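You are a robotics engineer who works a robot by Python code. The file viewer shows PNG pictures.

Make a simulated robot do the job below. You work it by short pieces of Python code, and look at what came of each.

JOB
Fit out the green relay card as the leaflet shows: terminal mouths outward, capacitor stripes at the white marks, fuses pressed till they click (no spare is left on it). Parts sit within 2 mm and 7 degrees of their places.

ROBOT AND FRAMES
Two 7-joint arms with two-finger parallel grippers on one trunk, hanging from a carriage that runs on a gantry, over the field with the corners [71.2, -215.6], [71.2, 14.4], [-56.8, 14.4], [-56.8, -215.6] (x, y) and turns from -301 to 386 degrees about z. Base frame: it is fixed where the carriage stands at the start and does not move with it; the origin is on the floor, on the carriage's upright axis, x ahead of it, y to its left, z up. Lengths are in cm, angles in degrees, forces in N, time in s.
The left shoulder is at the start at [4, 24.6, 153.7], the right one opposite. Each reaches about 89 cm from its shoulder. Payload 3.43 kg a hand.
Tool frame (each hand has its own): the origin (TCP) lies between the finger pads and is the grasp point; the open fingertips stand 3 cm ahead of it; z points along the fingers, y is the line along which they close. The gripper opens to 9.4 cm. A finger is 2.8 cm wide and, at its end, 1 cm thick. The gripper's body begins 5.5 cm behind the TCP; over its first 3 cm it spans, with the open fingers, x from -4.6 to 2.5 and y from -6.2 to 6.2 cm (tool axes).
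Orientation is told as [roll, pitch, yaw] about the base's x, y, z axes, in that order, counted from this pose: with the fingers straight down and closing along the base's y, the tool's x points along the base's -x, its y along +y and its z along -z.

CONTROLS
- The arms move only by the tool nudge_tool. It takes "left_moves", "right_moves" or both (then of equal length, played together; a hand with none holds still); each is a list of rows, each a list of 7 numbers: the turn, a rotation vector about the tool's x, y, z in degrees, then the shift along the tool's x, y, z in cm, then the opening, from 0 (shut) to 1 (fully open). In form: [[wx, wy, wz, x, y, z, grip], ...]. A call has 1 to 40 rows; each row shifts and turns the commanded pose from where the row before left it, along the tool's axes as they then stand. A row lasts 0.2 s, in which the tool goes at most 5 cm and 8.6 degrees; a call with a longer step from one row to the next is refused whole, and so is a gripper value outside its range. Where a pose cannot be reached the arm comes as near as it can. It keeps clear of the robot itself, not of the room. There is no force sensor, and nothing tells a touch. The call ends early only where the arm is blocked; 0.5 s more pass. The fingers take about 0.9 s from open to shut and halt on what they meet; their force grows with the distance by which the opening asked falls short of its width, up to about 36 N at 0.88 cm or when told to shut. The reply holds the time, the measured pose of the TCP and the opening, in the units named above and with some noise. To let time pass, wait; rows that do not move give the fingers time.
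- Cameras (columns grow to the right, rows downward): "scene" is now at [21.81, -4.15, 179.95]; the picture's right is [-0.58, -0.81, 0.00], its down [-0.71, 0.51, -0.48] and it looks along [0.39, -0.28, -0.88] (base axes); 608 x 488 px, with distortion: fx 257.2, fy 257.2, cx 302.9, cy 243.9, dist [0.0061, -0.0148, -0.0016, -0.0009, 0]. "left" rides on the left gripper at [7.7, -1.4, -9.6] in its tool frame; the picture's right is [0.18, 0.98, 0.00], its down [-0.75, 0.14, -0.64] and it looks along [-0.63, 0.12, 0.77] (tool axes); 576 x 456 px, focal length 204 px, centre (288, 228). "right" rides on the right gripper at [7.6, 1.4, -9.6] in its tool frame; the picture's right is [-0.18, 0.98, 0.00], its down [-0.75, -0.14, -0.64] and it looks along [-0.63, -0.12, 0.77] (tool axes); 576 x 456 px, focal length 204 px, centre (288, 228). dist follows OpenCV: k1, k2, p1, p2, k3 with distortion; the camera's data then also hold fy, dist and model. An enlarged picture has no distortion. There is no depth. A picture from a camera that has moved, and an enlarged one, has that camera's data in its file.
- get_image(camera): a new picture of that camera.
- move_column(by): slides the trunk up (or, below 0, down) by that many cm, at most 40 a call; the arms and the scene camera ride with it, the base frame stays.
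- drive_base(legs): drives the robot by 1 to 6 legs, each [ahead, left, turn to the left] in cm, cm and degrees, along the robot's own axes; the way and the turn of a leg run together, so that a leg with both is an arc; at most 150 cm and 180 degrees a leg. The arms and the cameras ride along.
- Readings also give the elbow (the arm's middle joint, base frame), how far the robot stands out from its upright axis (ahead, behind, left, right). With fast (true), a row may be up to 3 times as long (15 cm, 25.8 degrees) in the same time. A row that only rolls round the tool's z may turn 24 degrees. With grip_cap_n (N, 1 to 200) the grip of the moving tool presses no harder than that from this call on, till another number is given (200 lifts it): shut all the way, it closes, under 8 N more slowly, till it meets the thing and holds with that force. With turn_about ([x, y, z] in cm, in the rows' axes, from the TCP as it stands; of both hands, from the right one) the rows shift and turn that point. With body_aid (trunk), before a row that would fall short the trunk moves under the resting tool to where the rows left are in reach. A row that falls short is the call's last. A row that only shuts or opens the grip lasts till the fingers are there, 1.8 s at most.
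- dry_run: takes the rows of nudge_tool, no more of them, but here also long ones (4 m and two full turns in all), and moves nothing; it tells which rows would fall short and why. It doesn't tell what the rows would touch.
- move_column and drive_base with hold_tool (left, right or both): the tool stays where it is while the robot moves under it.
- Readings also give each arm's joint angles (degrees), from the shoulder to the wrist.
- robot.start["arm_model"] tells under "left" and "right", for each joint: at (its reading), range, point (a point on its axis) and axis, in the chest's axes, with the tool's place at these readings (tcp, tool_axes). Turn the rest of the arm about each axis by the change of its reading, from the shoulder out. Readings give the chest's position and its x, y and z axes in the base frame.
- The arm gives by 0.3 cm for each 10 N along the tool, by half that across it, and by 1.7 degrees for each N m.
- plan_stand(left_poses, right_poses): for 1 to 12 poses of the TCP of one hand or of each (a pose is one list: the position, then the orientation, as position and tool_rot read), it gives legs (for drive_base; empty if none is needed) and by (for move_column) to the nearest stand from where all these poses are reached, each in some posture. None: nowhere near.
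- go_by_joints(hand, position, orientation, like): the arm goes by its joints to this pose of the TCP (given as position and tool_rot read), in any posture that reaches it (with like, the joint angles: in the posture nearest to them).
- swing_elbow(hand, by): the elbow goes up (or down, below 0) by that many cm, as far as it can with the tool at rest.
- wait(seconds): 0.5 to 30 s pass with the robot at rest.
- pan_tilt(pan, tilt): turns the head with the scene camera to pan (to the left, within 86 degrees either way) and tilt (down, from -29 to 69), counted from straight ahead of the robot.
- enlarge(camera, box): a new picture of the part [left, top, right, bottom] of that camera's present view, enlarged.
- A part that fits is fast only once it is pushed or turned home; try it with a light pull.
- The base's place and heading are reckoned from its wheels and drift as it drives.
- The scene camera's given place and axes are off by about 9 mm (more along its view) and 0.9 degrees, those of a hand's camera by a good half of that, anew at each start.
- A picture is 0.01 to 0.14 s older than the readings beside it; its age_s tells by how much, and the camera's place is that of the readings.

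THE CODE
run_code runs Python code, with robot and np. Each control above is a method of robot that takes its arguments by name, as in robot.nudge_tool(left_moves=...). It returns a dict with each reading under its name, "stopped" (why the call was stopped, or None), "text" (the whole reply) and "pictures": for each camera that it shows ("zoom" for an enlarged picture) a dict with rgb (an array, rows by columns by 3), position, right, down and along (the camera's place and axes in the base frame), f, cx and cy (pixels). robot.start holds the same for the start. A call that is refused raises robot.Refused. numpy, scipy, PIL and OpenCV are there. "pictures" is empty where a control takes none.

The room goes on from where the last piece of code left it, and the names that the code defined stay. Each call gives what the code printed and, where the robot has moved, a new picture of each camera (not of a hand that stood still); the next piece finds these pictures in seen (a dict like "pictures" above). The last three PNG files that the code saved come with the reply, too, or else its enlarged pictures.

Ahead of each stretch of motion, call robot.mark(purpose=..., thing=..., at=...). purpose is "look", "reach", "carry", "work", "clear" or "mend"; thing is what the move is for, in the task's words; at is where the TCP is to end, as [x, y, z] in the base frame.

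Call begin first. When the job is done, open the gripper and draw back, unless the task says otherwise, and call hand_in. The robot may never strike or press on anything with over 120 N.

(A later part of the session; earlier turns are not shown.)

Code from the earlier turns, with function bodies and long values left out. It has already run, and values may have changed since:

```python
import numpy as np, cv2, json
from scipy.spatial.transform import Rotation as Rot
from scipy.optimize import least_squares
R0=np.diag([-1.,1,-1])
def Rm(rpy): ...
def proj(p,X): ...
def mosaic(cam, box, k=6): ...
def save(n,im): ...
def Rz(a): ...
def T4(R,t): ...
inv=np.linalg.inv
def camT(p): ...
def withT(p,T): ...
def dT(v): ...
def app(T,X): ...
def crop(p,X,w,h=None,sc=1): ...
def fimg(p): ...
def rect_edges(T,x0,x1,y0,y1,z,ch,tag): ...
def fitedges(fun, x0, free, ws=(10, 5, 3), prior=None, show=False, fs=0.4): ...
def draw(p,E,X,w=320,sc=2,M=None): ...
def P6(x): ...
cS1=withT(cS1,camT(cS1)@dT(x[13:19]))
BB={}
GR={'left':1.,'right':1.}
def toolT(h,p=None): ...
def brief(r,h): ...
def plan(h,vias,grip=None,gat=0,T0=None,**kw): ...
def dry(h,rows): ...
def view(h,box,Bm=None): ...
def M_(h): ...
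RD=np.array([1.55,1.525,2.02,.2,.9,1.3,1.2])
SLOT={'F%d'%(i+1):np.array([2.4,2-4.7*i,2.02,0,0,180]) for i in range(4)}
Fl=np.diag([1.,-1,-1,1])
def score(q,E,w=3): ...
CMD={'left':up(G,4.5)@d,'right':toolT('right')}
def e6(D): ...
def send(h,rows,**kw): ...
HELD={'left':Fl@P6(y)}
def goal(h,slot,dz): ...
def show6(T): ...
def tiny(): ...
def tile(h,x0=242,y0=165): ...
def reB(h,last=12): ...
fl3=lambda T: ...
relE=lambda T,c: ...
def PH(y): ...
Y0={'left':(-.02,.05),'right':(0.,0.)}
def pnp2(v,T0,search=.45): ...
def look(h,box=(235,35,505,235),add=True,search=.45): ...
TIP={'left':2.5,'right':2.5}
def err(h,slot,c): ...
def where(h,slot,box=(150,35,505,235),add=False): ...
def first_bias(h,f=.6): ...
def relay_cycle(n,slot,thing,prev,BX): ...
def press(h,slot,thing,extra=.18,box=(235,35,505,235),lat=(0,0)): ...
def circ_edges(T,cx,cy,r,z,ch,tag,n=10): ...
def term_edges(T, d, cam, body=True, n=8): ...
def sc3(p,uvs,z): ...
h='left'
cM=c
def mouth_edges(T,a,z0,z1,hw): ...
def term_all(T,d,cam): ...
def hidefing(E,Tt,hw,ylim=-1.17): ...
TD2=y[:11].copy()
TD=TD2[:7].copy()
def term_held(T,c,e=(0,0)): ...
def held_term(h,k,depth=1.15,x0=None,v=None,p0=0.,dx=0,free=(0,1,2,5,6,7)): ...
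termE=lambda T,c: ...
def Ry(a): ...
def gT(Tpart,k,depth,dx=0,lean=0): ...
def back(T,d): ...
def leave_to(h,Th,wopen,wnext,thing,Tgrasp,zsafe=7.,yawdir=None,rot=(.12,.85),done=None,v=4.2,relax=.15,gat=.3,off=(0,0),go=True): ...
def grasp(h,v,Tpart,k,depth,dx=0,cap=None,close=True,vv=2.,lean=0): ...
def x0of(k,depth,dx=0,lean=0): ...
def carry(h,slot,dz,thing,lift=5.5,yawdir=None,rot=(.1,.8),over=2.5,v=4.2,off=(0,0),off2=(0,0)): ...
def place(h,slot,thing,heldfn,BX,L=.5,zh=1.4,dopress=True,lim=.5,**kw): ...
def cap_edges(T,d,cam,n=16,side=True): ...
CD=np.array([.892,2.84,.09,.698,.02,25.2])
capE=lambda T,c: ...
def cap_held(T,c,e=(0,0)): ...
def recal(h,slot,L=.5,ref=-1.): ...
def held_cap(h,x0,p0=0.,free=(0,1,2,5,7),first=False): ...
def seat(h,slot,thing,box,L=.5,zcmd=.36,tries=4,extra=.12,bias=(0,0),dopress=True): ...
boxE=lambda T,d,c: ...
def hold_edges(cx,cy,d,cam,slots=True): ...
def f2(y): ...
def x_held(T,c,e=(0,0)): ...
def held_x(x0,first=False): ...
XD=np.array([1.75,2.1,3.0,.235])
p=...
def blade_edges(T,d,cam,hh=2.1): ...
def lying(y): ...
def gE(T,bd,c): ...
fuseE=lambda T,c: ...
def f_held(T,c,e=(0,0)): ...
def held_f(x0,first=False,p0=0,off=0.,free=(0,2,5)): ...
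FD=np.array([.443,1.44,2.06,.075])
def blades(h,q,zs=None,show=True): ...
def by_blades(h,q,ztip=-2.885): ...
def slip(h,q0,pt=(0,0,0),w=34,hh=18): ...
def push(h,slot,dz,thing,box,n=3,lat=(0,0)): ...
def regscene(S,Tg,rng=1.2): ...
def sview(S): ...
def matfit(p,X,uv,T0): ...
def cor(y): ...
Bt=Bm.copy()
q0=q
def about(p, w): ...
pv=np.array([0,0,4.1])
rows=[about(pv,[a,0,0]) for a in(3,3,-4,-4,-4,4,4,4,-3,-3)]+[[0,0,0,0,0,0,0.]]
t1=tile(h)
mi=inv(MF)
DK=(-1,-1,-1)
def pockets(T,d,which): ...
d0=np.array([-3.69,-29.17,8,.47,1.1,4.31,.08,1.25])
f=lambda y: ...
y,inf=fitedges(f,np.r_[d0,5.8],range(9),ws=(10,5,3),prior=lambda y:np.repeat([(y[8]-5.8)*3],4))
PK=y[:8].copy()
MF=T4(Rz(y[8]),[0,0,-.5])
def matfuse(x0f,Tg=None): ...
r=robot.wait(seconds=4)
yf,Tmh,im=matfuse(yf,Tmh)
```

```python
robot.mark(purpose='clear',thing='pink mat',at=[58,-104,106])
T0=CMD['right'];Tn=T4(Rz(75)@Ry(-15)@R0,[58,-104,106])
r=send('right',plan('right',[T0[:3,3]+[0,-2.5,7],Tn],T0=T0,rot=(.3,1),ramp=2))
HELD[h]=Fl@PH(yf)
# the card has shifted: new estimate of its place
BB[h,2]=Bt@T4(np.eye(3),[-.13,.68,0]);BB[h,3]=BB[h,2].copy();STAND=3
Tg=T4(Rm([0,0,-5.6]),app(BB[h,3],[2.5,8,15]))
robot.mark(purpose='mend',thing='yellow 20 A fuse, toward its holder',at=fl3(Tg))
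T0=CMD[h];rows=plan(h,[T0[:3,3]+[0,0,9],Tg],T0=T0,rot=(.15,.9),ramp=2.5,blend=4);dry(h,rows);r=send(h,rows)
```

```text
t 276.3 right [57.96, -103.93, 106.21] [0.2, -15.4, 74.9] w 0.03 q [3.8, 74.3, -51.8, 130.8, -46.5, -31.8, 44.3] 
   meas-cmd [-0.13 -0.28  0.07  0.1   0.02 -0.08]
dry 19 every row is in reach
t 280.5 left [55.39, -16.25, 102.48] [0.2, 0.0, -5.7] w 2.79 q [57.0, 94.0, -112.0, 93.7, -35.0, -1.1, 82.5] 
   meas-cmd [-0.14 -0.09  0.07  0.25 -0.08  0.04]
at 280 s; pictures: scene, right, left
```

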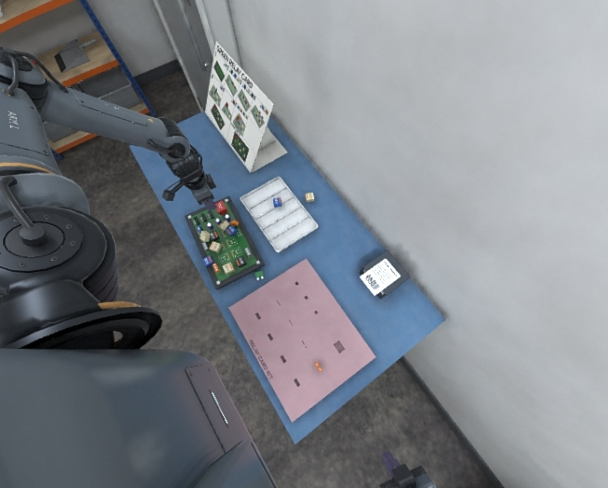

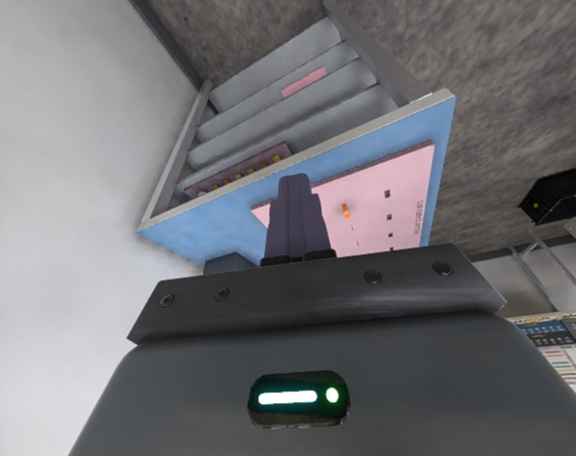

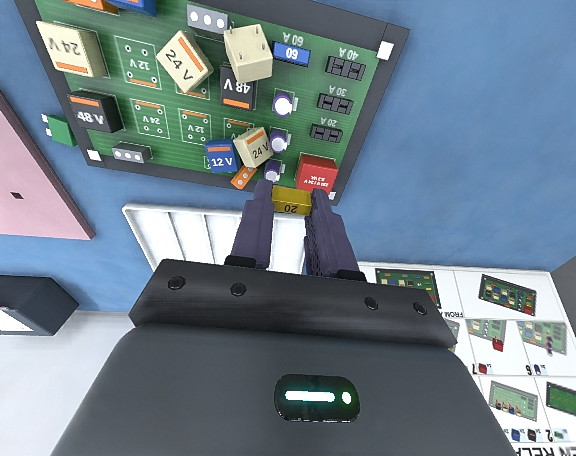

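```python
cD=look(h,box=(30,0,400,215),add=True,search=.6);reB(h);print('card in table frame',show6(inv(Bt)@BB[h,3]))
S7=mosaic('scene',[180,190,275,292]);cS7=sview(S7);cS7['g']=S7['rgb'][...,0].astype(np.float32)
cS7=pnp2(cS7,camT(cS7),search=.5);print(len(cS7['holes']),len(cS7['lm']),cS7['rms'])
save('a.png',cD['rgb'][:1250,150:2150][::1,::1] if False else cv2.resize(cD['rgb'][:1300,:2200],None,fx=.7,fy=.7,interpolation=cv2.INTER_AREA))
save('b.png',crop(cS7,[0,1,1],900,900,1.6))
```

```text
pnp holes 14 marks 36 rms 0.073 vs predicted [ 0.1  -0.04  0.09 -0.12  0.1   0.02]
B [ -5.523  52.316 -23.733  87.502]
card in table frame [-0.232  0.793 -0.051  0.     0.     0.099]
19 8 0.051659000661225744
at 280 s; pictures: a.png, b.png
```

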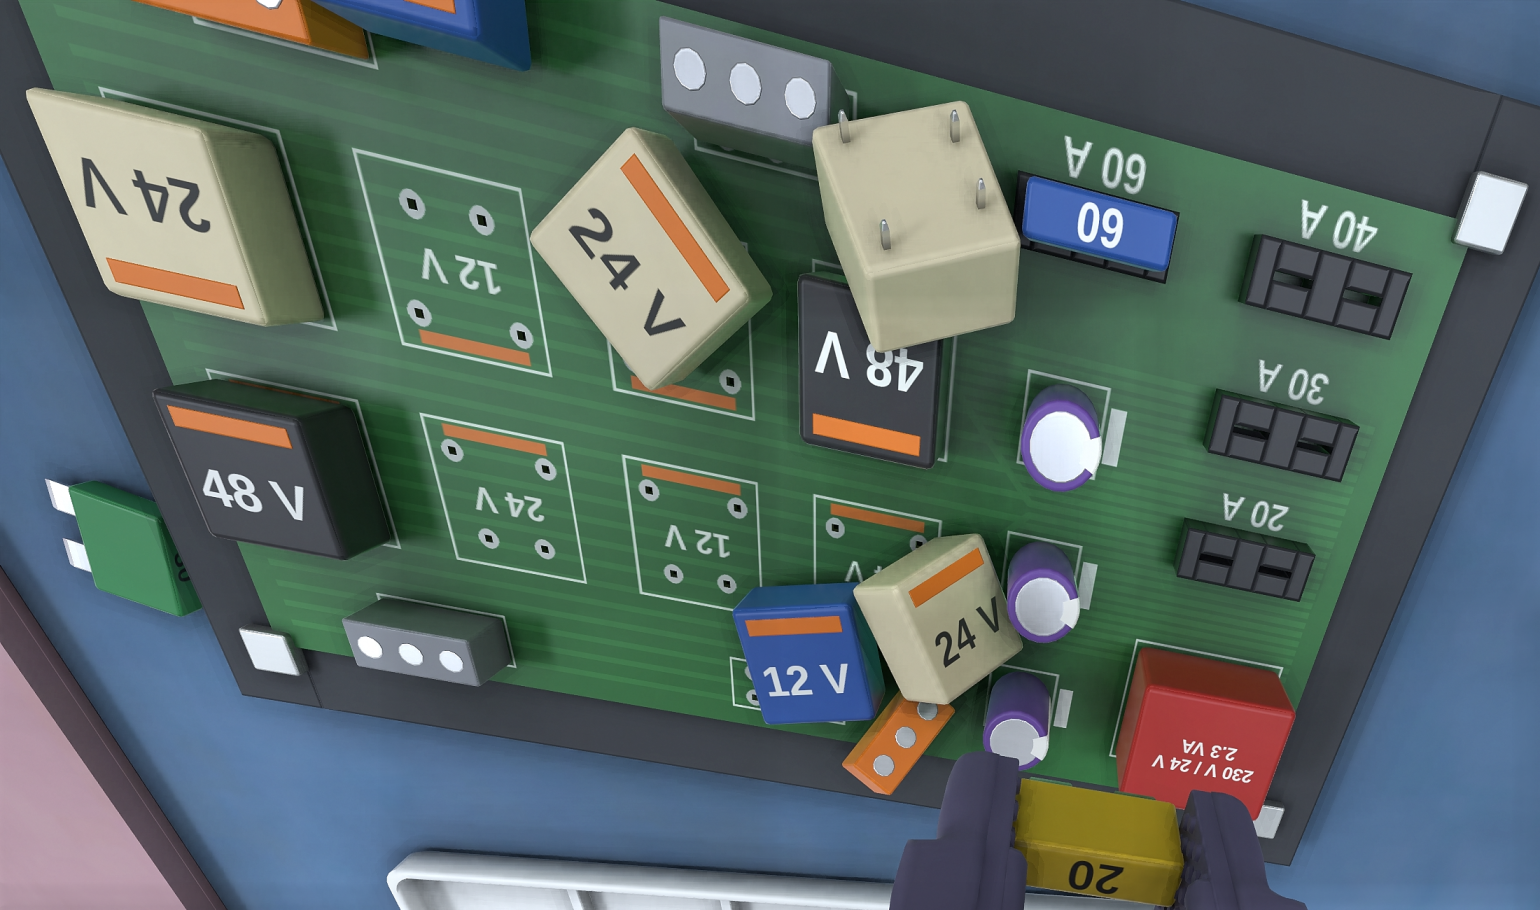

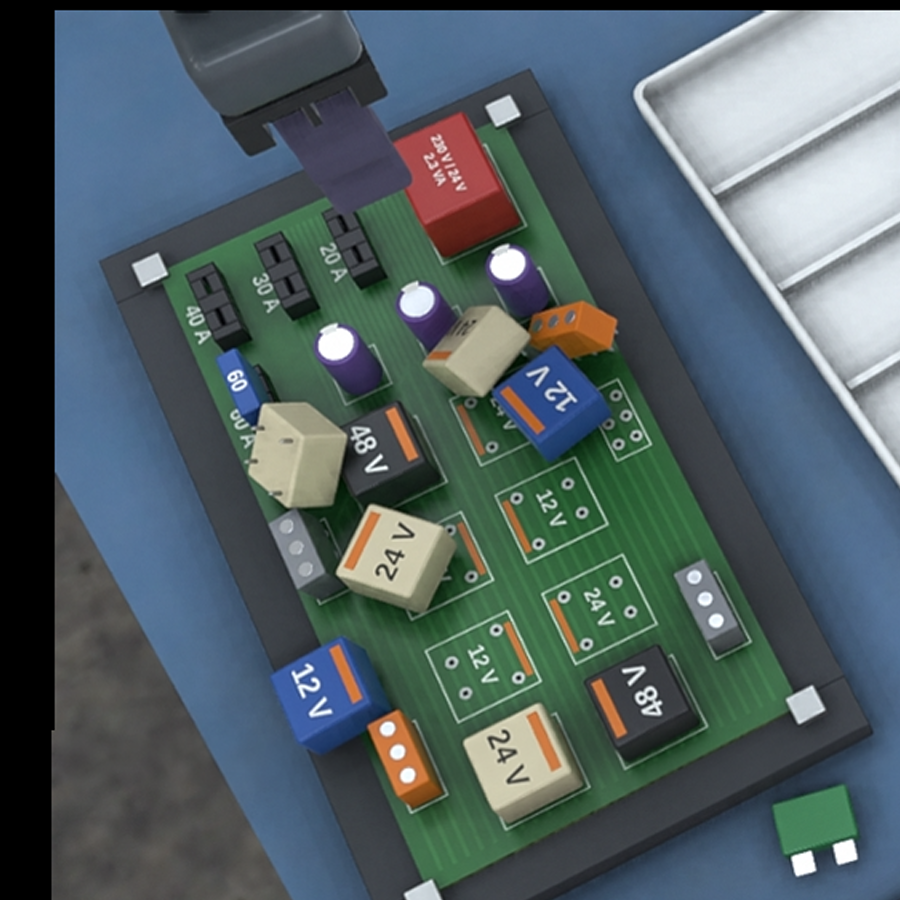

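```python
fimg(cD);fimg(cS7);c7=proj(cS7,[0,1,1])[0]
U=lambda p:np.array(p,float)/.7
Vs=lambda p:(np.array(p,float)-450)/1.6+c7
def initfit(obs,y0,reg=0):
    s=least_squares(lambda y:np.concatenate([(proj(p,app(P6(y),X))-uv).ravel() for p,X,uv in obs]+[reg*(y-y0)*[0,0,10,1,1,0]]),np.array(y0,float));return s.x,np.abs(s.fun).max().round(1)
SC=np.array([(1.3,1.2,0),(1.3,-1.2,0),(.9,-1.2,0),(.9,1.2,0)])
D={}
D['Ra'],e_=initfit([(cD,SC,U([(631,155),(729,294),(717,302),(620,166)])[[1,0,3,2]][[1,0,3,2]]*0+U([(631,155),(729,294),(717,302),(620,166)])),(cS7,SC,Vs([(345,566),(372,512),(381,514),(354,569)]))],[-3,-2.5,2.5,0,0,135]);print(D['Ra'],e_)
D['Rd'],e_=initfit([(cD,SC,U([(745,620),(840,617),(843,631),(747,636)])),(cS7,SC,Vs([(533,433),(499,392),(506,387),(541,428)]))],[5,1,2.5,0,0,190]);print(D['Rd'],e_)
D['Rc'],e_=initfit([(cD,SC,U([(909,591),(977,549),(984,563),(916,607)])),(cS7,SC[[0,3]],Vs([(441,359),(447,354)]))],[3,3.5,3,0,0,220]);print(D['Rc'],e_)
D['Re'],e_=initfit([(cS7,SC,Vs([(340,646),(362,700),(353,704),(331,649)]))],[-8,-6.5,2.5,0,0,0],reg=1);print(D['Re'],e_)
PB=np.array([(1,-1.1,-2),(-1,-.7,-2),(-1,.7,-2),(1,1.1,-2)]);PT=PB-[0,0,.5]
best_=[]
for sg in(1,-1):
  for yaw in(-90,90,0,180):
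    best_.append(initfit([(cD,np.r_[PB,PT]*[1,sg,1],U([(845,140),(955,140),(981,208),(885,249),(842,112),(955,112),(981,178),(884,220)])),(cS7,PB*[1,sg,1],Vs([(279,494),(257,462),(263,428),(292,441)]))],[-5,2.5,2,150,0,yaw]))
D['Rb'],e_=min(best_,key=lambda a:a[1]);print(D['Rb'],e_)
SCR=np.array([(0,1,0),(0,0,0),(0,-1,0)])
D['To'],e_=initfit([(cD,SCR,U([(927,711),(905,737),(884,765)])),(cS7,SCR,Vs([(538,327),(554,321),(571,317)]))],[7,3.5,2.3,0,0,45],reg=.05);print(D['To'],e_)
D['Tg'],e_=initfit([(cD,SCR,U([(690,69),(745,84),(800,98)])),(cS7,SCR,Vs([(306,569),(296,548),(286,527)]))],[-6.5,-.4,2,0,0,180],reg=.05);print(D['Tg'],e_)
ims=[];ims2=[]
for n in D:
    fe=relE if n[0]=='R' else (lambda T,c:term_edges(T,TD,c,n=7))
    def fe2(T,c):
        E=fe(T,c)
        if app(inv(T),c)[2]<0.5:E={k:e_ for k,e_ in E.items() if k[0]=='b'}
        return E
    ps=(cS7,) if n=='Re' else(cD,cS7);y0=D[n].copy()
    if n[0]=='T':y0[4]=max((sum(score(p,fe2(P6(np.r_[y0[:4],a,y0[5]]),p['position']),4) for p in ps),a) for a in range(-40,41,3))[1]
    y,inf=fitedges(lambda y:[(p,fe2(P6(y),p['position'])) for p in ps],y0,range(6),ws=(9,5,3));D[n]=y
    T=P6(y);print(n,y,'up',T[:3,2],'med %.2f inl %.2f'%(inf['med'],inf['inl']))
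    ims.append(draw(cD,fe2(T,cD['position']),app(T,[0,0,-1]),w=220,sc=.55));ims2.append(draw(cS7,fe2(T,cS7['position']),app(T,[0,0,-1]),w=220,sc=2.2))
save('a.png',np.vstack([np.hstack(ims),np.hstack(ims2)]))
```

```text
[ -3.535  -2.475   2.009   6.43  -26.012 128.41 ] 1.8
[  4.272   0.662   2.518   3.57   -3.452 191.759] 2.1
[  1.718   4.817   4.417 -26.872  20.213 215.146] 3.3
[-7.745 -6.403  2.498 -0.048  0.    -1.562] 0.6
[ -4.343   2.981   1.593 222.29  -19.78  -69.457] 3.4
[  5.808   3.375   2.414 -38.335  -0.001  52.978] 1.9
[ -6.567  -0.433   1.857  -0.356  -0.    180.043] 0.5
Ra [ -3.435  -2.493   2.516   1.184  -0.715 132.591] up [0.024 0.005 1.   ] med 0.18 inl 0.82
Rd [  4.291   0.673   2.521   0.67   -0.618 193.371] up [0.008 0.014 1.   ] med 0.21 inl 0.81
Rc [  1.756   4.767   4.276 -25.394  21.511 214.243] up [-0.033 -0.541  0.84 ] med 1.41 inl 0.39
Re [-7.725 -6.429  2.503  0.009 -7.414 -0.257] up [-0.129  0.     0.992] med 0.12 inl 0.93
Rb [ -4.371   2.951   1.651 219.916 -21.222 -69.359] up [ 0.698 -0.034 -0.715] med 0.32 inl 0.80
To [  5.779   3.383   2.476 -35.729   0.549  53.954] up [-0.468  0.35   0.812] med 0.29 inl 0.80
Tg [ -6.561  -0.379   2.016  -1.483  14.228 179.586] up [-0.246 -0.024  0.969] med 1.30 inl 0.43
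at 280 s; pictures: a.png
```

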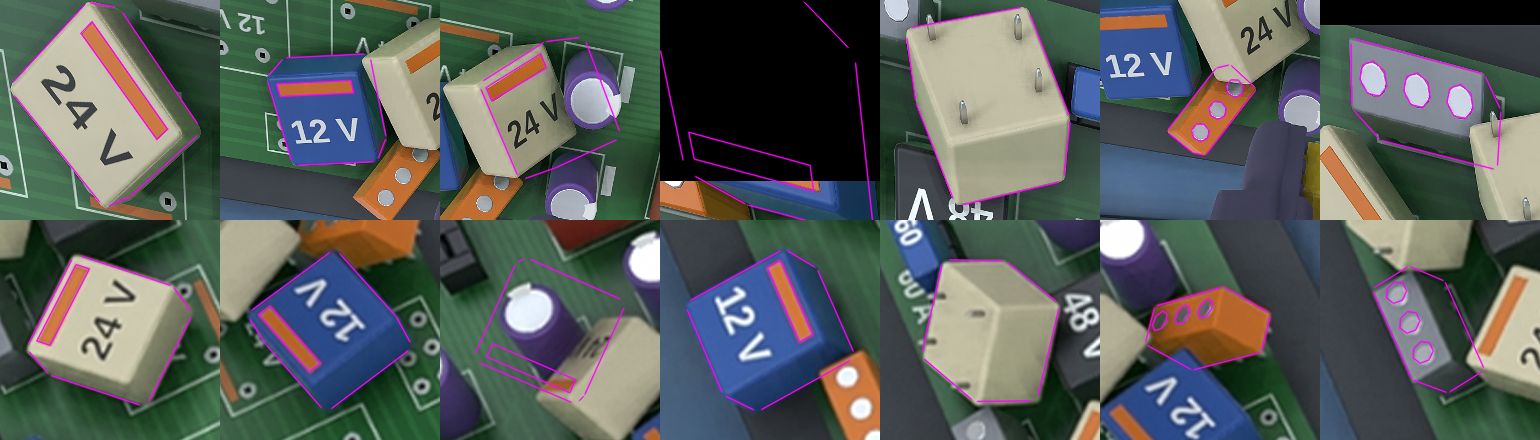

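```python
BC=np.array([(1.5,1.45,-.05),(1.5,-1.45,-.05),(-1.5,-1.45,-.05),(-1.5,1.45,-.05),(1.5,1.45,-1.95),(-1.5,1.45,-1.95)])
y,e_=initfit([(cD,np.r_[SC,BC],U([(909,591),(977,549),(984,563),(916,607),(895,585),(980,535),(1022,645),(945,702),(856,590),(905,695)])),(cS7,BC[[4,5]],Vs([(477,395),(528,338)]))],[3,3.5,3,30,0,220]);print(y,e_)
y,inf=fitedges(lambda y:[(p,relE(P6(y),p['position'])) for p in(cD,cS7)],y,range(6),ws=(9,5,3));D['Rc']=y;print(y,P6(y)[:3,2],inf['med'],inf['inl'])
ims=[draw(p,relE(P6(y),p['position']),y[:3]-[0,0,1],w=300,sc=s_) for p,s_ in((cD,.8),(cS7,3))]
fe=lambda T,c:term_edges(T,TD,c,n=7)
y=np.array([-6.567,-.43,1.86,0,10,180.])
y,inf=fitedges(lambda y:[(p,{k:e_ for k,e_ in fe(P6(y),p['position']).items() if k[0]!='b' or k[1]==1}) for p in(cD,cS7)],y,range(6),ws=(7,4,3));D['Tg']=y;print(y,P6(y)[:3,2],inf['med'],inf['inl'],app(P6(y),[[.38,1,-2.3],[-.38,1,-2.3],[.38,-1,-2.3],[-.38,-1,-2.3]]))
ims+=[draw(p,fe(P6(y),p['position']),y[:3]-[0,0,1],w=300,sc=s_) for p,s_ in((cD,.8),(cS7,3))]
save('a.png',np.hstack(ims))
def check(n,ps,fe,free=range(6),ws=(6,3)):
    y,inf=fitedges(lambda y:[(p,fe(P6(y),p['position'])) for p in ps],SLOT[n],free,ws=ws);print(n,(y-SLOT[n]).round(2),'med %.2f inl %.2f'%(inf['med'],inf['inl']));return y
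for n in('F4','N4','N1'):check(n,(cD,cS7),relE)
check('TFR',(cD,cS7),fe);check('TNR',(cS7,),fe,free=(0,1,5))
for n in('C1','C2','C3'):check(n,(cD,cS7),lambda T,c:cap_edges(T,CD*[1.012,1,1,1.012,1,1],c,n=10),free=(0,1,2,5))
check('T1',(cD,cS7),lambda T,c:boxE(T,XD,c));y=check('60',(cD,cS7),fuseE)
```

```text
[  2.264   4.663   2.46   46.91   -1.058 208.637] 4.0
[  2.243   4.668   2.569  47.45   -1.28  208.833] [-0.342  0.653  0.676] 0.2041689414925188 0.7368421052631579
[ -6.569  -0.409   1.941  -2.307  10.863 179.47 ] [-0.189 -0.039  0.981] 0.8193975359464252 0.5833333333333334 [[-6.51  -1.317 -0.428]
 [-5.764 -1.324 -0.284]
 [-6.507  0.682 -0.348]
 [-5.76   0.675 -0.205]]
F4 [-0.01  0.01  0.    0.86 -0.47 -0.37] med 0.32 inl 0.71
N4 [-0.    0.01  0.01 -0.31  0.85 -0.17] med 0.30 inl 0.72
N1 [ 0.02 -0.03 -0.03  3.11 -1.53  0.47] med 0.27 inl 0.77
TFR [-0.06  0.1   0.09  1.14  2.07  0.45] med 0.55 inl 0.72
TNR [-0.01 -0.07  0.    0.    0.   -0.03] med 0.28 inl 0.86
C1 [-0.01 -0.02 -0.    0.    0.   -1.3 ] med 0.21 inl 0.93
C2 [-0.04  0.04 -0.03  0.    0.    1.94] med 1.00 inl 0.50
C3 [ 0.02 -0.02 -0.16  0.    0.   -0.48] med 0.38 inl 0.90
T1 [ 0.01  0.05  0.07 -3.33  3.23  0.94] med 0.34 inl 0.79
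60 [-0.06  0.06  0.1  -3.03 -6.26  0.3 ] med 0.21 inl 0.84
at 280 s; pictures: a.png
```

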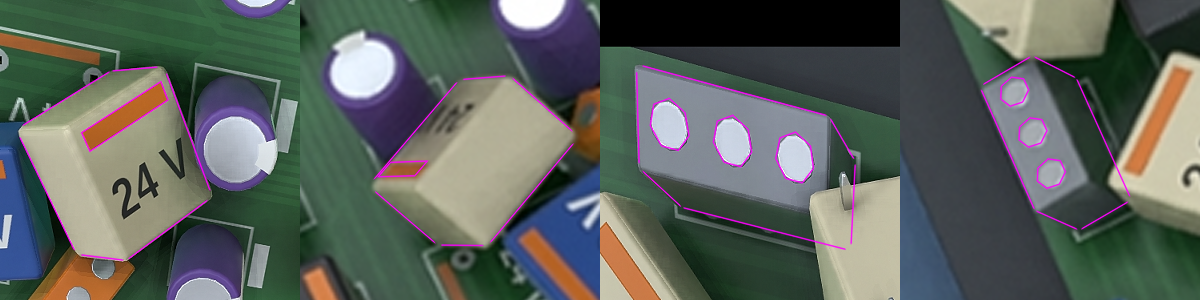

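```python
import inspect
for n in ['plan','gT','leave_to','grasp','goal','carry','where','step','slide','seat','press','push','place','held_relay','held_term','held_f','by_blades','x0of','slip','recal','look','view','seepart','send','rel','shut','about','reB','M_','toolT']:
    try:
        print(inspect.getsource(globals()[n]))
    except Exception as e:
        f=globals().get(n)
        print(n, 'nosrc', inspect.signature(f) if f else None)
```

```text
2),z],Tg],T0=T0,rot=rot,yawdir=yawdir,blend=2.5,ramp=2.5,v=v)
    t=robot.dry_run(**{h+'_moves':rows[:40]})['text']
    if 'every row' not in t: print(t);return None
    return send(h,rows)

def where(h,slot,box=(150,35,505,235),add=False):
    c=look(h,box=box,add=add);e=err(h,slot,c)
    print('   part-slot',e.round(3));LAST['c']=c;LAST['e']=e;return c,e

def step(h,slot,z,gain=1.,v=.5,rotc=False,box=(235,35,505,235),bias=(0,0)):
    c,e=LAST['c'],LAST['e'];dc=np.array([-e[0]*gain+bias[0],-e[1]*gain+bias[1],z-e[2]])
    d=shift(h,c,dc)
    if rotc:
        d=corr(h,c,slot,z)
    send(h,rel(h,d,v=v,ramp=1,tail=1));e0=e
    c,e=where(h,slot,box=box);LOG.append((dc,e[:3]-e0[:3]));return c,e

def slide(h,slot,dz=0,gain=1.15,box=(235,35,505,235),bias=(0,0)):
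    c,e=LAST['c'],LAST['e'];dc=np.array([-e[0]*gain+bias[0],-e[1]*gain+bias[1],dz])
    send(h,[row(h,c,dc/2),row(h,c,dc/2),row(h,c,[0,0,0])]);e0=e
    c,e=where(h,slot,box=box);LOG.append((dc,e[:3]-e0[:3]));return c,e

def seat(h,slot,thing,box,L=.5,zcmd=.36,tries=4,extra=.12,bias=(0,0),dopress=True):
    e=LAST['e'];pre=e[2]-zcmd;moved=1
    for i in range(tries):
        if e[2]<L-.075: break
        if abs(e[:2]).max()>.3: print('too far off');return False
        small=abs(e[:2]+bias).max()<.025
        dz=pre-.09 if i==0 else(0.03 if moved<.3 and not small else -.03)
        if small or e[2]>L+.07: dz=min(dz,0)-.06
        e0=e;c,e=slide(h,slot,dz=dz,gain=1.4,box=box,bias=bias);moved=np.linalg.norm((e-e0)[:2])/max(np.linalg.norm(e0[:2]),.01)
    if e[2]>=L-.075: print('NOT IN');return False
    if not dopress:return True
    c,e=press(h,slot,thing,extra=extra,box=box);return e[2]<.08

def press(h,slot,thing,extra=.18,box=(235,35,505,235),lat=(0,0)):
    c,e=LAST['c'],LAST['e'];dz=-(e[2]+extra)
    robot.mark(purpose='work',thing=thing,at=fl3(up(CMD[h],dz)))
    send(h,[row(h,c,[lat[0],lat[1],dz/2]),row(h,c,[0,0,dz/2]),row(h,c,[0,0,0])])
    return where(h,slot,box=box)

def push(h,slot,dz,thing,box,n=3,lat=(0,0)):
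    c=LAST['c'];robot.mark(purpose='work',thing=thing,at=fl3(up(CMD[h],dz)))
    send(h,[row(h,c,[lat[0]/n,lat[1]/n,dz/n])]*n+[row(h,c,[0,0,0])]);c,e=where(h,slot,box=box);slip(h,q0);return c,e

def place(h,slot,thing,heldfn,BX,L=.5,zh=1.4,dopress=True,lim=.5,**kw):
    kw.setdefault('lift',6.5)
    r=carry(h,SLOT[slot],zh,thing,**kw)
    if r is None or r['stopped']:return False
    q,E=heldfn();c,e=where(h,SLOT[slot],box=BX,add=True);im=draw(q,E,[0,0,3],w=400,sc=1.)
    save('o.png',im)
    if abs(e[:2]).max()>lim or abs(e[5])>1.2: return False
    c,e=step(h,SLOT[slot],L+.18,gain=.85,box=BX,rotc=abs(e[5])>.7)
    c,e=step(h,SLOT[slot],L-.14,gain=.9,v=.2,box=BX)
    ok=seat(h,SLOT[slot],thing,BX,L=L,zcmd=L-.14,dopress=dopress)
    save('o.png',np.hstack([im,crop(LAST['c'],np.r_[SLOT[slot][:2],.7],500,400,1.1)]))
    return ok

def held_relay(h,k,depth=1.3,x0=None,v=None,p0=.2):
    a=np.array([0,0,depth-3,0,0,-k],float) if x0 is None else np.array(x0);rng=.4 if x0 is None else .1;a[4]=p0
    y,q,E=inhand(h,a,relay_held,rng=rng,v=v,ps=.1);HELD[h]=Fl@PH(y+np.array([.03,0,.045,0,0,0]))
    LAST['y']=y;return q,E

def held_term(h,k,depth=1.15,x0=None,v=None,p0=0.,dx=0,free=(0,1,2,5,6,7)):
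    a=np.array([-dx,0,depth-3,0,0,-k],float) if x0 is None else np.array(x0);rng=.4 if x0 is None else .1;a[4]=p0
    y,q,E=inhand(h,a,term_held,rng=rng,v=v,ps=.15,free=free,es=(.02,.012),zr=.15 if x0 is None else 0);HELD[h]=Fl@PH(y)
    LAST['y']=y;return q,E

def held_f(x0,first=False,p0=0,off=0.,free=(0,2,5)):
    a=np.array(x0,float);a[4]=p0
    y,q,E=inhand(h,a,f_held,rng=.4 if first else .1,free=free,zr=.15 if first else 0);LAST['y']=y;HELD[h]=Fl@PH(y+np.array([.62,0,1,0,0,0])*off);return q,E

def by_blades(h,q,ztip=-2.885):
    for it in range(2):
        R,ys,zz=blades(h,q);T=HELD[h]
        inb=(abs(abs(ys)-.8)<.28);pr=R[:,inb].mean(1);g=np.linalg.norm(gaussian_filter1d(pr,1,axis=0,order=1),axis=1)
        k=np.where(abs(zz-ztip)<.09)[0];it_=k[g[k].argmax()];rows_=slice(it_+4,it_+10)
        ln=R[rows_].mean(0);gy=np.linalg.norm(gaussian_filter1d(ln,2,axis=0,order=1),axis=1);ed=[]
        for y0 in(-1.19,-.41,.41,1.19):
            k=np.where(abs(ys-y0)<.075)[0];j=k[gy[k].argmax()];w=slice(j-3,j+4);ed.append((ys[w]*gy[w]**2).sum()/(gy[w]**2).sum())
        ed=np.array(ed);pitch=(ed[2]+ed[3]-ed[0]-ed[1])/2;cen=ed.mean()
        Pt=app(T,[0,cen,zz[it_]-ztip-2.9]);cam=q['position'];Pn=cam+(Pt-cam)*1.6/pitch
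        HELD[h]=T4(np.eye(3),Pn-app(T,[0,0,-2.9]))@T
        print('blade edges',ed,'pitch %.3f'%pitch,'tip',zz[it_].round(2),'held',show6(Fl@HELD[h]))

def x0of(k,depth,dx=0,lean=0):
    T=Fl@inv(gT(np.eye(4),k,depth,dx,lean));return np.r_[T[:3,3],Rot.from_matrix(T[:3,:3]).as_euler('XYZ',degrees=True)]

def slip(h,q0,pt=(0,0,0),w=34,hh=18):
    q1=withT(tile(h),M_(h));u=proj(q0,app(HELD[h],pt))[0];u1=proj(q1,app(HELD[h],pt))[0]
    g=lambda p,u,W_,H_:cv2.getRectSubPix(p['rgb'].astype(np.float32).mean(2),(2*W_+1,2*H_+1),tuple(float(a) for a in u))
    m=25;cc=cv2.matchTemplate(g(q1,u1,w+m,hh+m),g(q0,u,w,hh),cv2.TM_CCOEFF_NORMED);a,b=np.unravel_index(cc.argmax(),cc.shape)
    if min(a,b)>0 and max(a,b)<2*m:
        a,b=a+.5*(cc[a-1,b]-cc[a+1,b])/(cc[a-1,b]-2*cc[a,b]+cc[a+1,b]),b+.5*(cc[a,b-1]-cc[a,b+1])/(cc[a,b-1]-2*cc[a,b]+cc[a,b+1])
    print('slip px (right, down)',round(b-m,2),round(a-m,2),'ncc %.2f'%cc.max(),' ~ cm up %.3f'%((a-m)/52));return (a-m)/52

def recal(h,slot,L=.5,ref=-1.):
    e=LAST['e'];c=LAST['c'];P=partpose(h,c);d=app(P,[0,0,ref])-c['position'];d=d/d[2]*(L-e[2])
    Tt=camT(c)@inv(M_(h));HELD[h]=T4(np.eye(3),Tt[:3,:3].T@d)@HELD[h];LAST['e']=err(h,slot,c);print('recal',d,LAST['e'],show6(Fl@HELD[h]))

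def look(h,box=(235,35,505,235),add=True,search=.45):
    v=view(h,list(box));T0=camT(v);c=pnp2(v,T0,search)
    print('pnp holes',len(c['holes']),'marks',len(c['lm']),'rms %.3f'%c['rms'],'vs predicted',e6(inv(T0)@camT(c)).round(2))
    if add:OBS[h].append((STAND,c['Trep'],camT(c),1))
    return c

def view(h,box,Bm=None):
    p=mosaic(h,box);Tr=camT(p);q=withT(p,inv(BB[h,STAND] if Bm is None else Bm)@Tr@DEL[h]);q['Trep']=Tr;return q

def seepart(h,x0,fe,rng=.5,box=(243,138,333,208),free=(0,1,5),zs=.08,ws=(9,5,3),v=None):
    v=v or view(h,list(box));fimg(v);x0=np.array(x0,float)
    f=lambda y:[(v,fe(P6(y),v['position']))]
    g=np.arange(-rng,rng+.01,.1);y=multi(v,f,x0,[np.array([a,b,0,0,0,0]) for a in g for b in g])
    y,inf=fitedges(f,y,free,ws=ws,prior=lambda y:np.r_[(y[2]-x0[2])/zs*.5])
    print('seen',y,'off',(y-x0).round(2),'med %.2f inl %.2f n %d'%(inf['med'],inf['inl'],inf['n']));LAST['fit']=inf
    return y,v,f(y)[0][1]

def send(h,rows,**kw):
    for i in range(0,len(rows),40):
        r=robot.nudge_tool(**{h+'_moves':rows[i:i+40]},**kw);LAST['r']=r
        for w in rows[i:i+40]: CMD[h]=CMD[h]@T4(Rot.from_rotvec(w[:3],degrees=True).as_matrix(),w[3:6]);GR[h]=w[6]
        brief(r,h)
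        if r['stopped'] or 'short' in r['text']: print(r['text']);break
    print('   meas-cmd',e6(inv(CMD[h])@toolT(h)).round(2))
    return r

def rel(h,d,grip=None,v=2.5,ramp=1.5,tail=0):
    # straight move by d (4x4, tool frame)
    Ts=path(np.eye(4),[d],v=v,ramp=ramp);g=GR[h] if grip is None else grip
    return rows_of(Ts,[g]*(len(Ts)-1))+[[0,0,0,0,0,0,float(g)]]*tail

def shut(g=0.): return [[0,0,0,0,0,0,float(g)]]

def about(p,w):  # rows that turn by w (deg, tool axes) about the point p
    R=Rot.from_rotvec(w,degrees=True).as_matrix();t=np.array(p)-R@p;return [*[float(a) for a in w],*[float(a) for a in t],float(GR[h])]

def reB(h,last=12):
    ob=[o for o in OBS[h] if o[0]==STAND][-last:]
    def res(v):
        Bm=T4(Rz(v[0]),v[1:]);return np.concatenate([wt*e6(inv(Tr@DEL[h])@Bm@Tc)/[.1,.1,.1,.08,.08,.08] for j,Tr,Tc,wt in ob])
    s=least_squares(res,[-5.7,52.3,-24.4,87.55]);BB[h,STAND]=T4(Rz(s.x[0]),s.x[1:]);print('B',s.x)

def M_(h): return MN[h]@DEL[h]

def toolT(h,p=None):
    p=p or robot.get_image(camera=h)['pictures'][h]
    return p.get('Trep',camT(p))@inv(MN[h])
at 280 s; pictures: none, as the robot has not moved
```

```python
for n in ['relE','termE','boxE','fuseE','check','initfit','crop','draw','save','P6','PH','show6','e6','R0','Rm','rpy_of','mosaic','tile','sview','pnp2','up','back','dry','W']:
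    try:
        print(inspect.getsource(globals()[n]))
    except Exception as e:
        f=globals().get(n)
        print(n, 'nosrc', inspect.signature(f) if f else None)
print(D); print(SLOT)
p=robot.get_image(camera='left')['pictures']['left']
save('a.png',p['rgb'])
save('b.png',crop(cD,[0,0,1],1400,1000,12) if False else p['rgb'])
```

```text
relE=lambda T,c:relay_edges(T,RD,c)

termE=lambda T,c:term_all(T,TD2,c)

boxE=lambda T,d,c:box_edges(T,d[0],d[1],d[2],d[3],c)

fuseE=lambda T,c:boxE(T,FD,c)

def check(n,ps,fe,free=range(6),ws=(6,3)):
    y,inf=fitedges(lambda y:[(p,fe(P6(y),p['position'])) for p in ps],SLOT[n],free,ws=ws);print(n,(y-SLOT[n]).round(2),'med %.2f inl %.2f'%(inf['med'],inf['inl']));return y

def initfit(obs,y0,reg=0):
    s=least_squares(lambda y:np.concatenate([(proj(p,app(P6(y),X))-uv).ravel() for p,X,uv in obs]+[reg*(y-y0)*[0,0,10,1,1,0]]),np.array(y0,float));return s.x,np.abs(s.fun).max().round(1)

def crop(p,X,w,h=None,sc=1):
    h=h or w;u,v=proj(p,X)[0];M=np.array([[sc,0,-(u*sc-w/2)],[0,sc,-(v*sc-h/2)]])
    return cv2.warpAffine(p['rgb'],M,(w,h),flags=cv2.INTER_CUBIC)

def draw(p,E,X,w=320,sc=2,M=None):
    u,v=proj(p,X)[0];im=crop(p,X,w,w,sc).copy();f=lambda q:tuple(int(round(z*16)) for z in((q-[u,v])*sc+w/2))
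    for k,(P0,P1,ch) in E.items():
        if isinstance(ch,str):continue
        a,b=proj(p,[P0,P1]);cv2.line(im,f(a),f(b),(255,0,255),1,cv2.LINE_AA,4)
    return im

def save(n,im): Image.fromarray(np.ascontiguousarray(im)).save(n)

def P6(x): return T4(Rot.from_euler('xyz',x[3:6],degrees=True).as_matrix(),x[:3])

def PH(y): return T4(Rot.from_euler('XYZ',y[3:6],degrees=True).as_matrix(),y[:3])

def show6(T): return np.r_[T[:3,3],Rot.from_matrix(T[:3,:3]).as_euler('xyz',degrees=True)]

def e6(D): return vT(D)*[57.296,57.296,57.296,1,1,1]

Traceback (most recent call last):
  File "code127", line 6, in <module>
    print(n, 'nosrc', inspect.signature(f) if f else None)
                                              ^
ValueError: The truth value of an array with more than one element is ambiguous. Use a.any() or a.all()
at 280 s; pictures: none, as the robot has not moved
```

```python
print(R0);print(D); print(SLOT);print(RD,TD2,FD)
v=view('left',[100,20,520,330]);print(v['rgb'].shape)
save('a.png',cv2.resize(v['rgb'],None,fx=.75,fy=.75,interpolation=cv2.INTER_AREA))
```

```text
[[-1.  0.  0.]
 [ 0.  1.  0.]
 [ 0.  0. -1.]]
{'Ra': array([ -3.435,  -2.493,   2.516,   1.184,  -0.715, 132.591]), 'Rd': array([  4.291,   0.673,   2.521,   0.67 ,  -0.618, 193.371]), 'Rc': array([  2.243,   4.668,   2.569,  47.45 ,  -1.28 , 208.833]), 'Re': array([-7.725, -6.429,  2.503,  0.009, -7.414, -0.257]), 'Rb': array([ -4.371,   2.951,   1.651, 219.916, -21.222, -69.359]), 'To': array([  5.779,   3.383,   2.476, -35.729,   0.549,  53.954]), 'Tg': array([ -6.569,  -0.409,   1.941,  -2.307,  10.863, 179.47 ])}
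{'F1': array([  2.4 ,   2.  ,   2.02,   0.  ,   0.  , 180.  ]), 'F2': array([  2.4 ,  -2.7 ,   2.02,   0.  ,   0.  , 180.  ]), 'F3': array([  2.4 ,  -7.4 ,   2.02,   0.  ,   0.  , 180.  ]), 'F4': array([  2.4 , -12.1 ,   2.02,   0.  ,   0.  , 180.  ]), 'N1': array([-2.4 ,  2.  ,  2.02,  0.  ,  0.  ,  0.  ]), 'N2': array([-2.4 , -2.7 ,  2.02,  0.  ,  0.  ,  0.  ]), 'N3': array([-2.4 , -7.4 ,  2.02,  0.  ,  0.  ,  0.  ]), 'N4': array([ -2.4 , -12.1 ,   2.02,   0.  ,   0.  ,   0.  ]), 'TNR': array([ -6.2,  -9.8,   1.8,   0. ,   0. , 180. ]), 'TNL': array([ -6.2,  -0.4,   1.8,   0. ,   0. , 180. ]), 'TFL': array([ 6.2, -0.4,  1.8,  0. ,  0. ,  0. ]), 'TFR': array([ 6.2, -9.8,  1.8,  0. ,  0. ,  0. ]), 'C1': array([ 5.2,  6.4,  2.8,  0. ,  0. , 90. ]), 'C2': array([ 1.6,  6.4,  2.8,  0. ,  0. , 90. ]), 'C3': array([-2. ,  6.4,  2.8,  0. ,  0. , 90. ]), 'T1': array([ 4.6, 11.6,  3. ,  0. ,  0. ,  0. ]), '20': array([ 0. , 11.6,  3.2,  0. ,  0. ,  0. ]), '30': array([-2.9, 11.6,  3.2,  0. ,  0. ,  0. ]), '40': array([-5.8, 11.6,  3.2,  0. ,  0. ,  0. ]), '60': array([-5.8,  6.4,  3.2,  0. ,  0. ,  0. ])}
[1.55  1.525 2.02  0.2   0.9   1.3   1.2  ] [ 0.644  1.545  1.809  0.1    0.289  0.     0.032  0.651 -1.414 -0.692  0.3  ] [0.443 1.44  2.06  0.075]
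(2136, 2736, 3)
at 280 s; pictures: none, as the robot has not moved
```

```python
save('a.png',cv2.resize(v['rgb'],None,fx=.5,fy=.5,interpolation=cv2.INTER_AREA))
save('b.png',cD['rgb'] if cD['rgb'].shape[1]<1700 else cv2.resize(cD['rgb'],None,fx=1600/cD['rgb'].shape[1],fy=1600/cD['rgb'].shape[1],interpolation=cv2.INTER_AREA))
print(cD['rgb'].shape,cD['position'],cS7['rgb'].shape,cS7['position'])
save('c.png',cS7['rgb'])
```

```text
(1716, 2736, 3) [-5.517  6.045 24.743] (939, 611, 3) [  8.153 -47.766  89.176]
at 280 s; pictures: a.png, b.png, c.png
```

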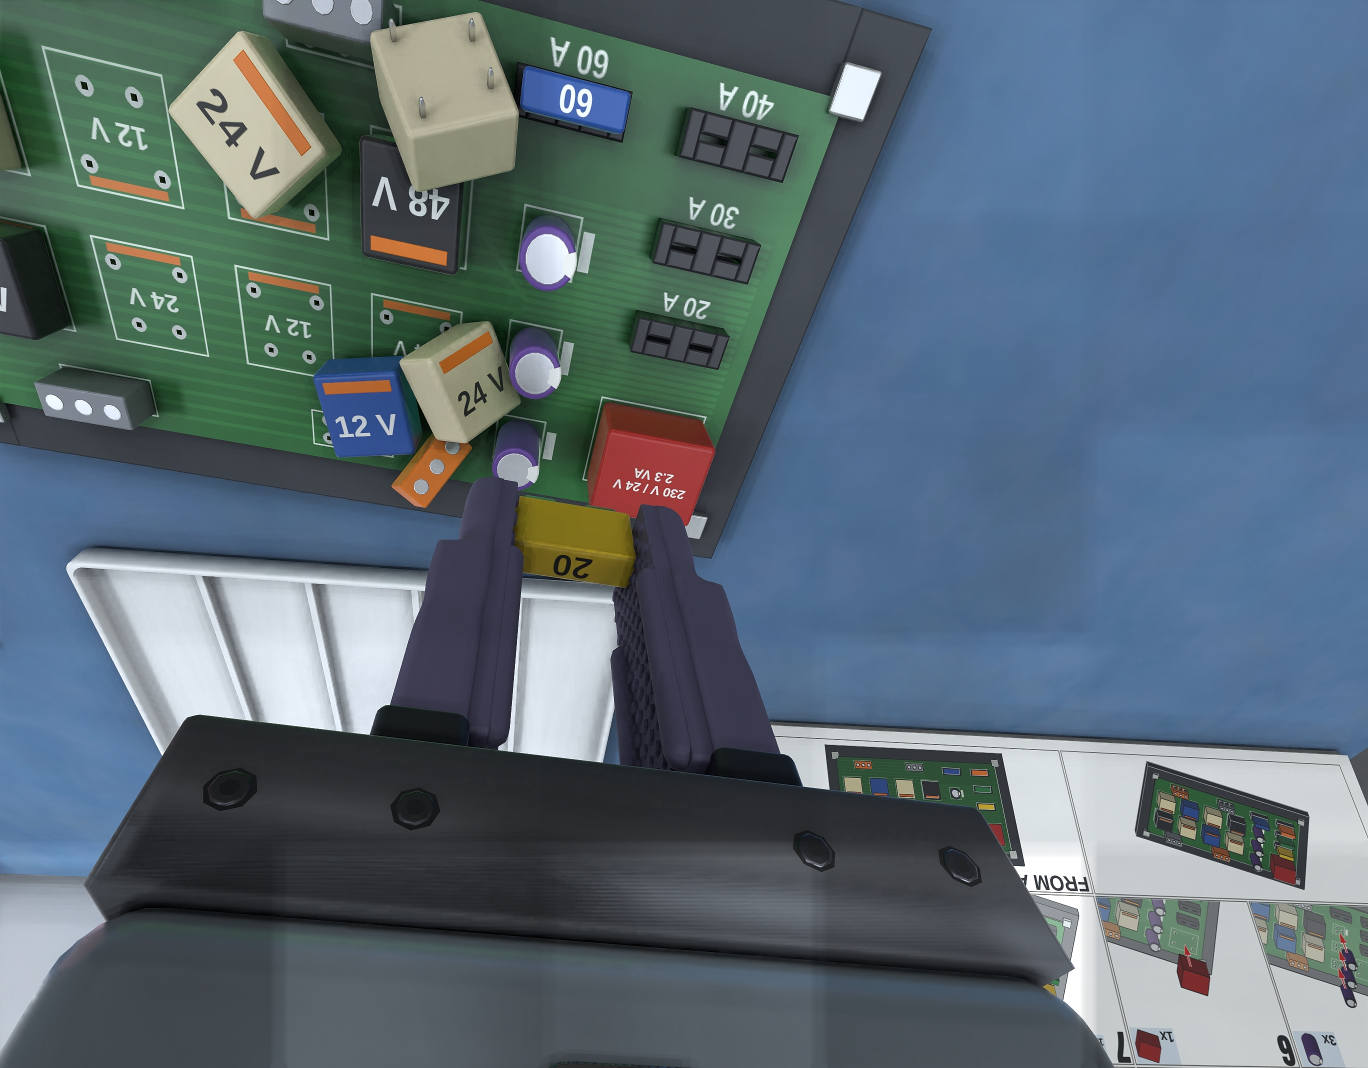

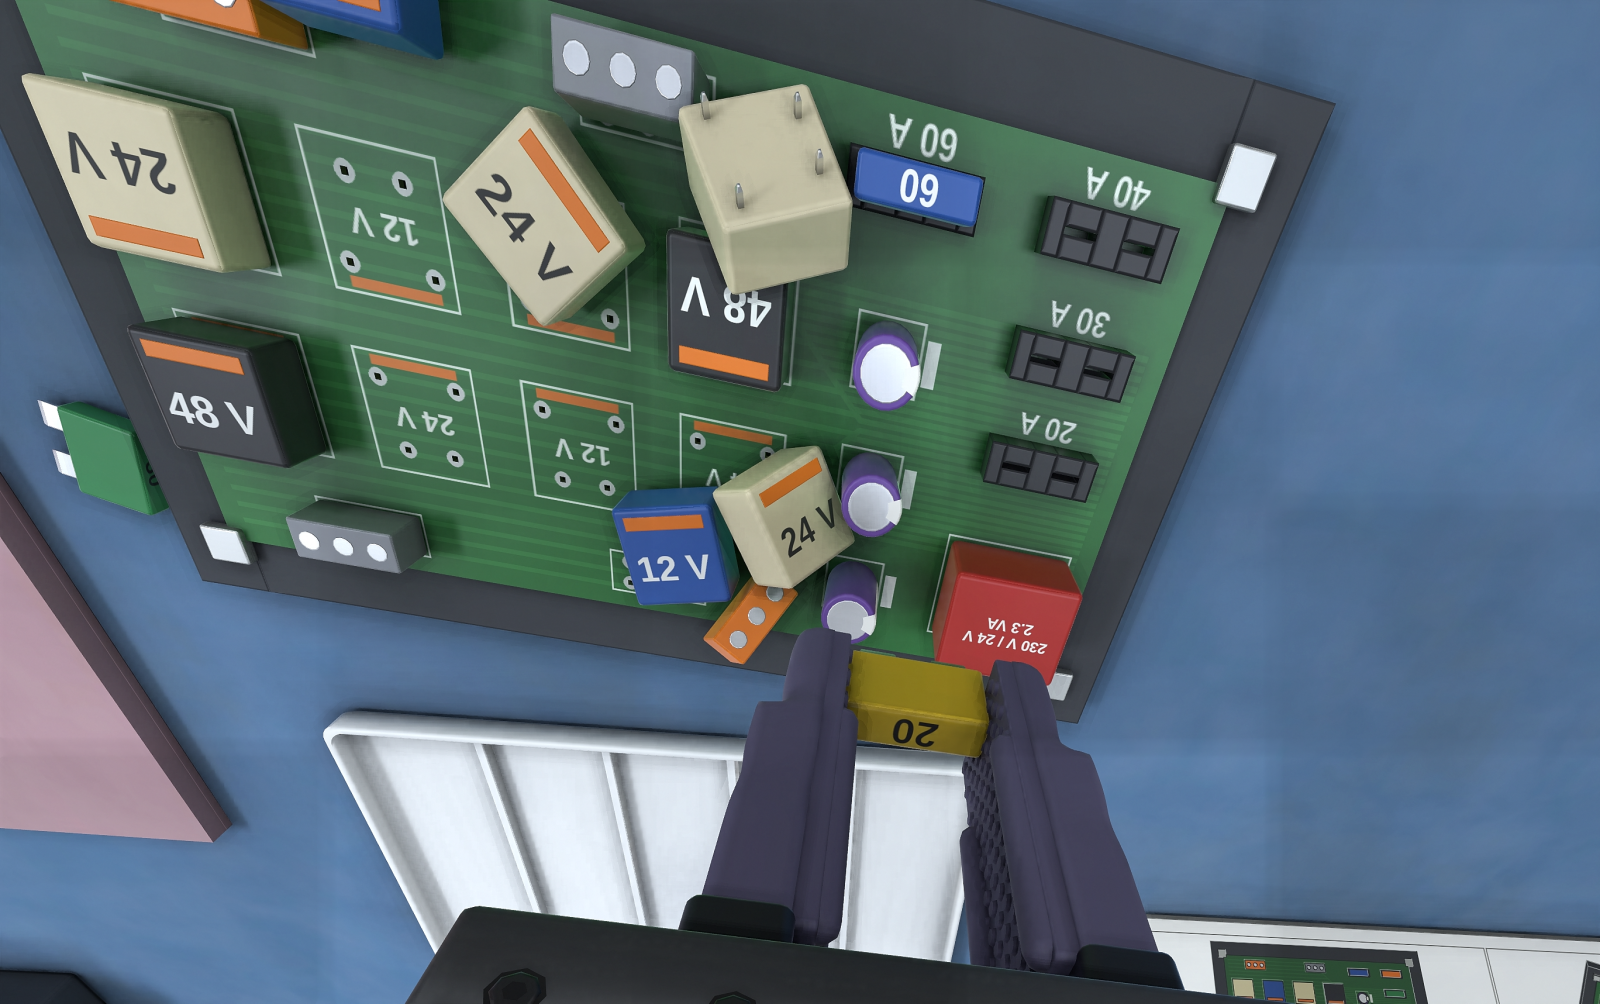

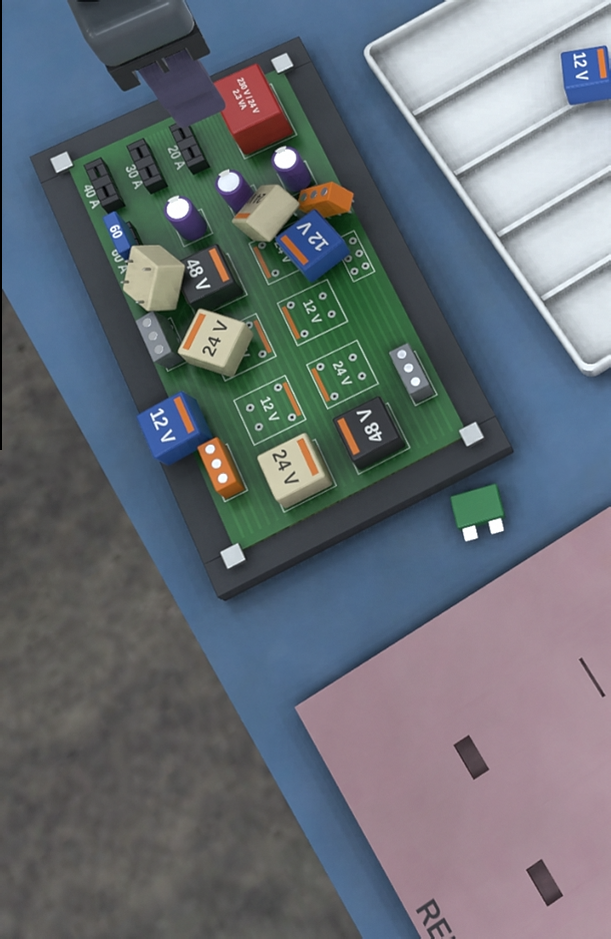

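```python
h='left'
print(yf,TIP,Y0,show6(Fl@HELD[h]))
q,E=held_f(yf)
im=draw(q,E,[0,0,3],w=600,sc=2.)
save('a.png',np.hstack([im,crop(q,[0,0,3],600,600,2.)]))
```

```text
[   0.095   -0.03    -1.927    0.05     0.    -179.377] {'left': 2.9, 'right': 2.5} {'left': (-0.03, 0.05), 'right': (0.0, 0.0)} [   0.095   -0.03    -1.927   -0.05     0.001 -179.377]
inhand [   0.088   -0.03    -1.956    0.05     0.    -179.407    0.       0.   ] med 0.08 inl 0.84 n 51
at 280 s; pictures: a.png
```

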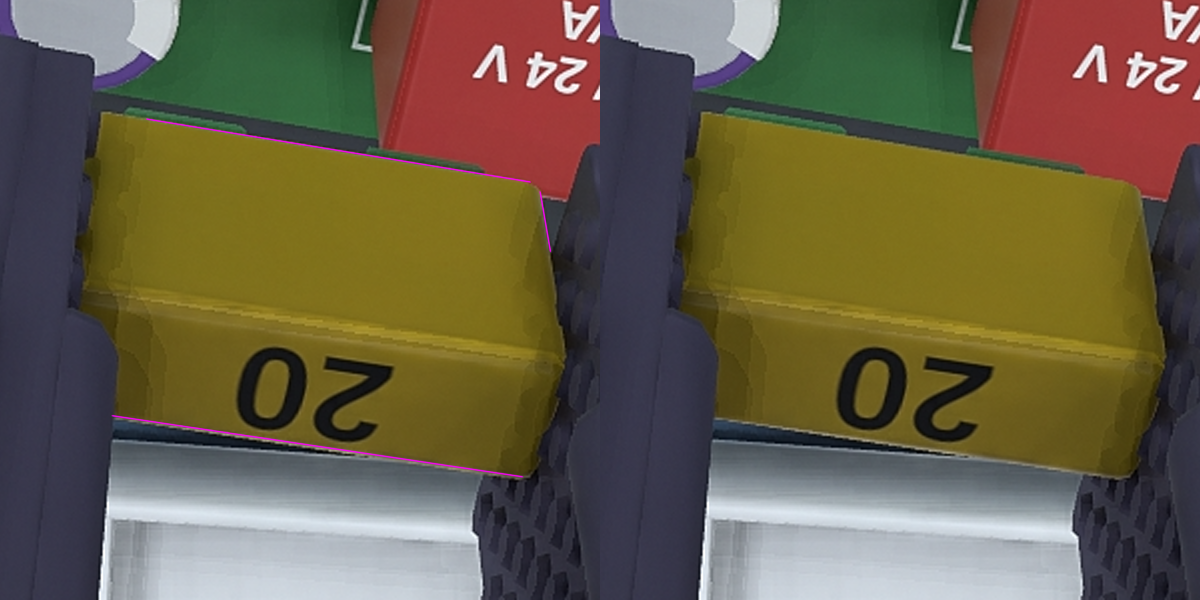

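```python
by_blades(h,q)
BX=(145,45,415,255)
Tg_=goal(h,SLOT['20'],1.8);print(show6(Tg_),show6(CMD[h]))
robot.mark(purpose='carry',thing='yellow 20 A fuse',at=fl3(goal(h,SLOT['20'],0)))
rows=plan(h,[[*Tg_[:2,3],Tg_[2,3]+3.],Tg_],T0=CMD[h],blend=3,ramp=2.5,v=3)
t=dry(h,rows)
if 'every row' in t:
    send(h,rows)
    q,E=held_f(yf);by_blades(h,q)
    c,e=where(h,SLOT['20'],box=BX,add=True)
    save('o.png',np.hstack([crop(q,[0,0,3],600,600,1.5),crop(c,[0,11.6,1.1],600,600,1.5)]))
```

```text
z edges [(np.float64(-3.03), 3.3), (np.float64(-2.9), 7.5), (np.float64(-2.78), 12.5)]
blade edges [-1.199 -0.396  0.419  1.215] pitch 1.615 tip -2.9 held [   0.158   -0.024   -1.839   -0.05     0.001 -179.407]
z edges [(np.float64(-3.02), 3.4), (np.float64(-2.88), 7.4), (np.float64(-2.76), 12.6)]
blade edges [-1.199 -0.401  0.404  1.195] pitch 1.600 tip -2.88 held [   0.157   -0.024   -1.837   -0.05     0.001 -179.407]
[ 53.586 -12.229  94.339 179.95    0.    173.884] [ 55.678 -16.139 102.553 180.      0.    174.4  ]
dry 6 every row is in reach
t 282.1 left [53.26, -12.15, 94.45] [0.2, 0.1, -6.3] w 2.79 q [46.3, 81.0, -118.4, 74.4, -18.4, 8.3, 85.0] 
   meas-cmd [-0.24 -0.05 -0.07  0.3   0.06 -0.12]
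inhand [   0.176   -0.03    -1.795    0.05     0.    -179.499    0.       0.   ] med 0.07 inl 0.88 n 50
z edges [(np.float64(-3.14), 3.3), (np.float64(-2.9), 13.6), (np.float64(-2.77), 19.5)]
blade edges [-1.208 -0.412  0.391  1.188] pitch 1.599 tip -2.9 held [   0.173   -0.02    -1.816   -0.05     0.    -179.499]
z edges [(np.float64(-3.12), 3.4), (np.float64(-3.0), 2.1), (np.float64(-2.88), 14.1), (np.float64(-2.76), 19.7)]
blade edges [-1.199 -0.401  0.4    1.199] pitch 1.600 tip -2.88 held [   0.172   -0.02    -1.812   -0.05     0.    -179.499]
pnp holes 1 marks 24 rms 0.062 vs predicted [ 0.03  0.19 -0.27  0.01 -0.07  0.04]
   part-slot [-0.347  0.122  1.856  0.204 -0.038  0.307]
at 282 s; pictures: scene, left, o.png
```

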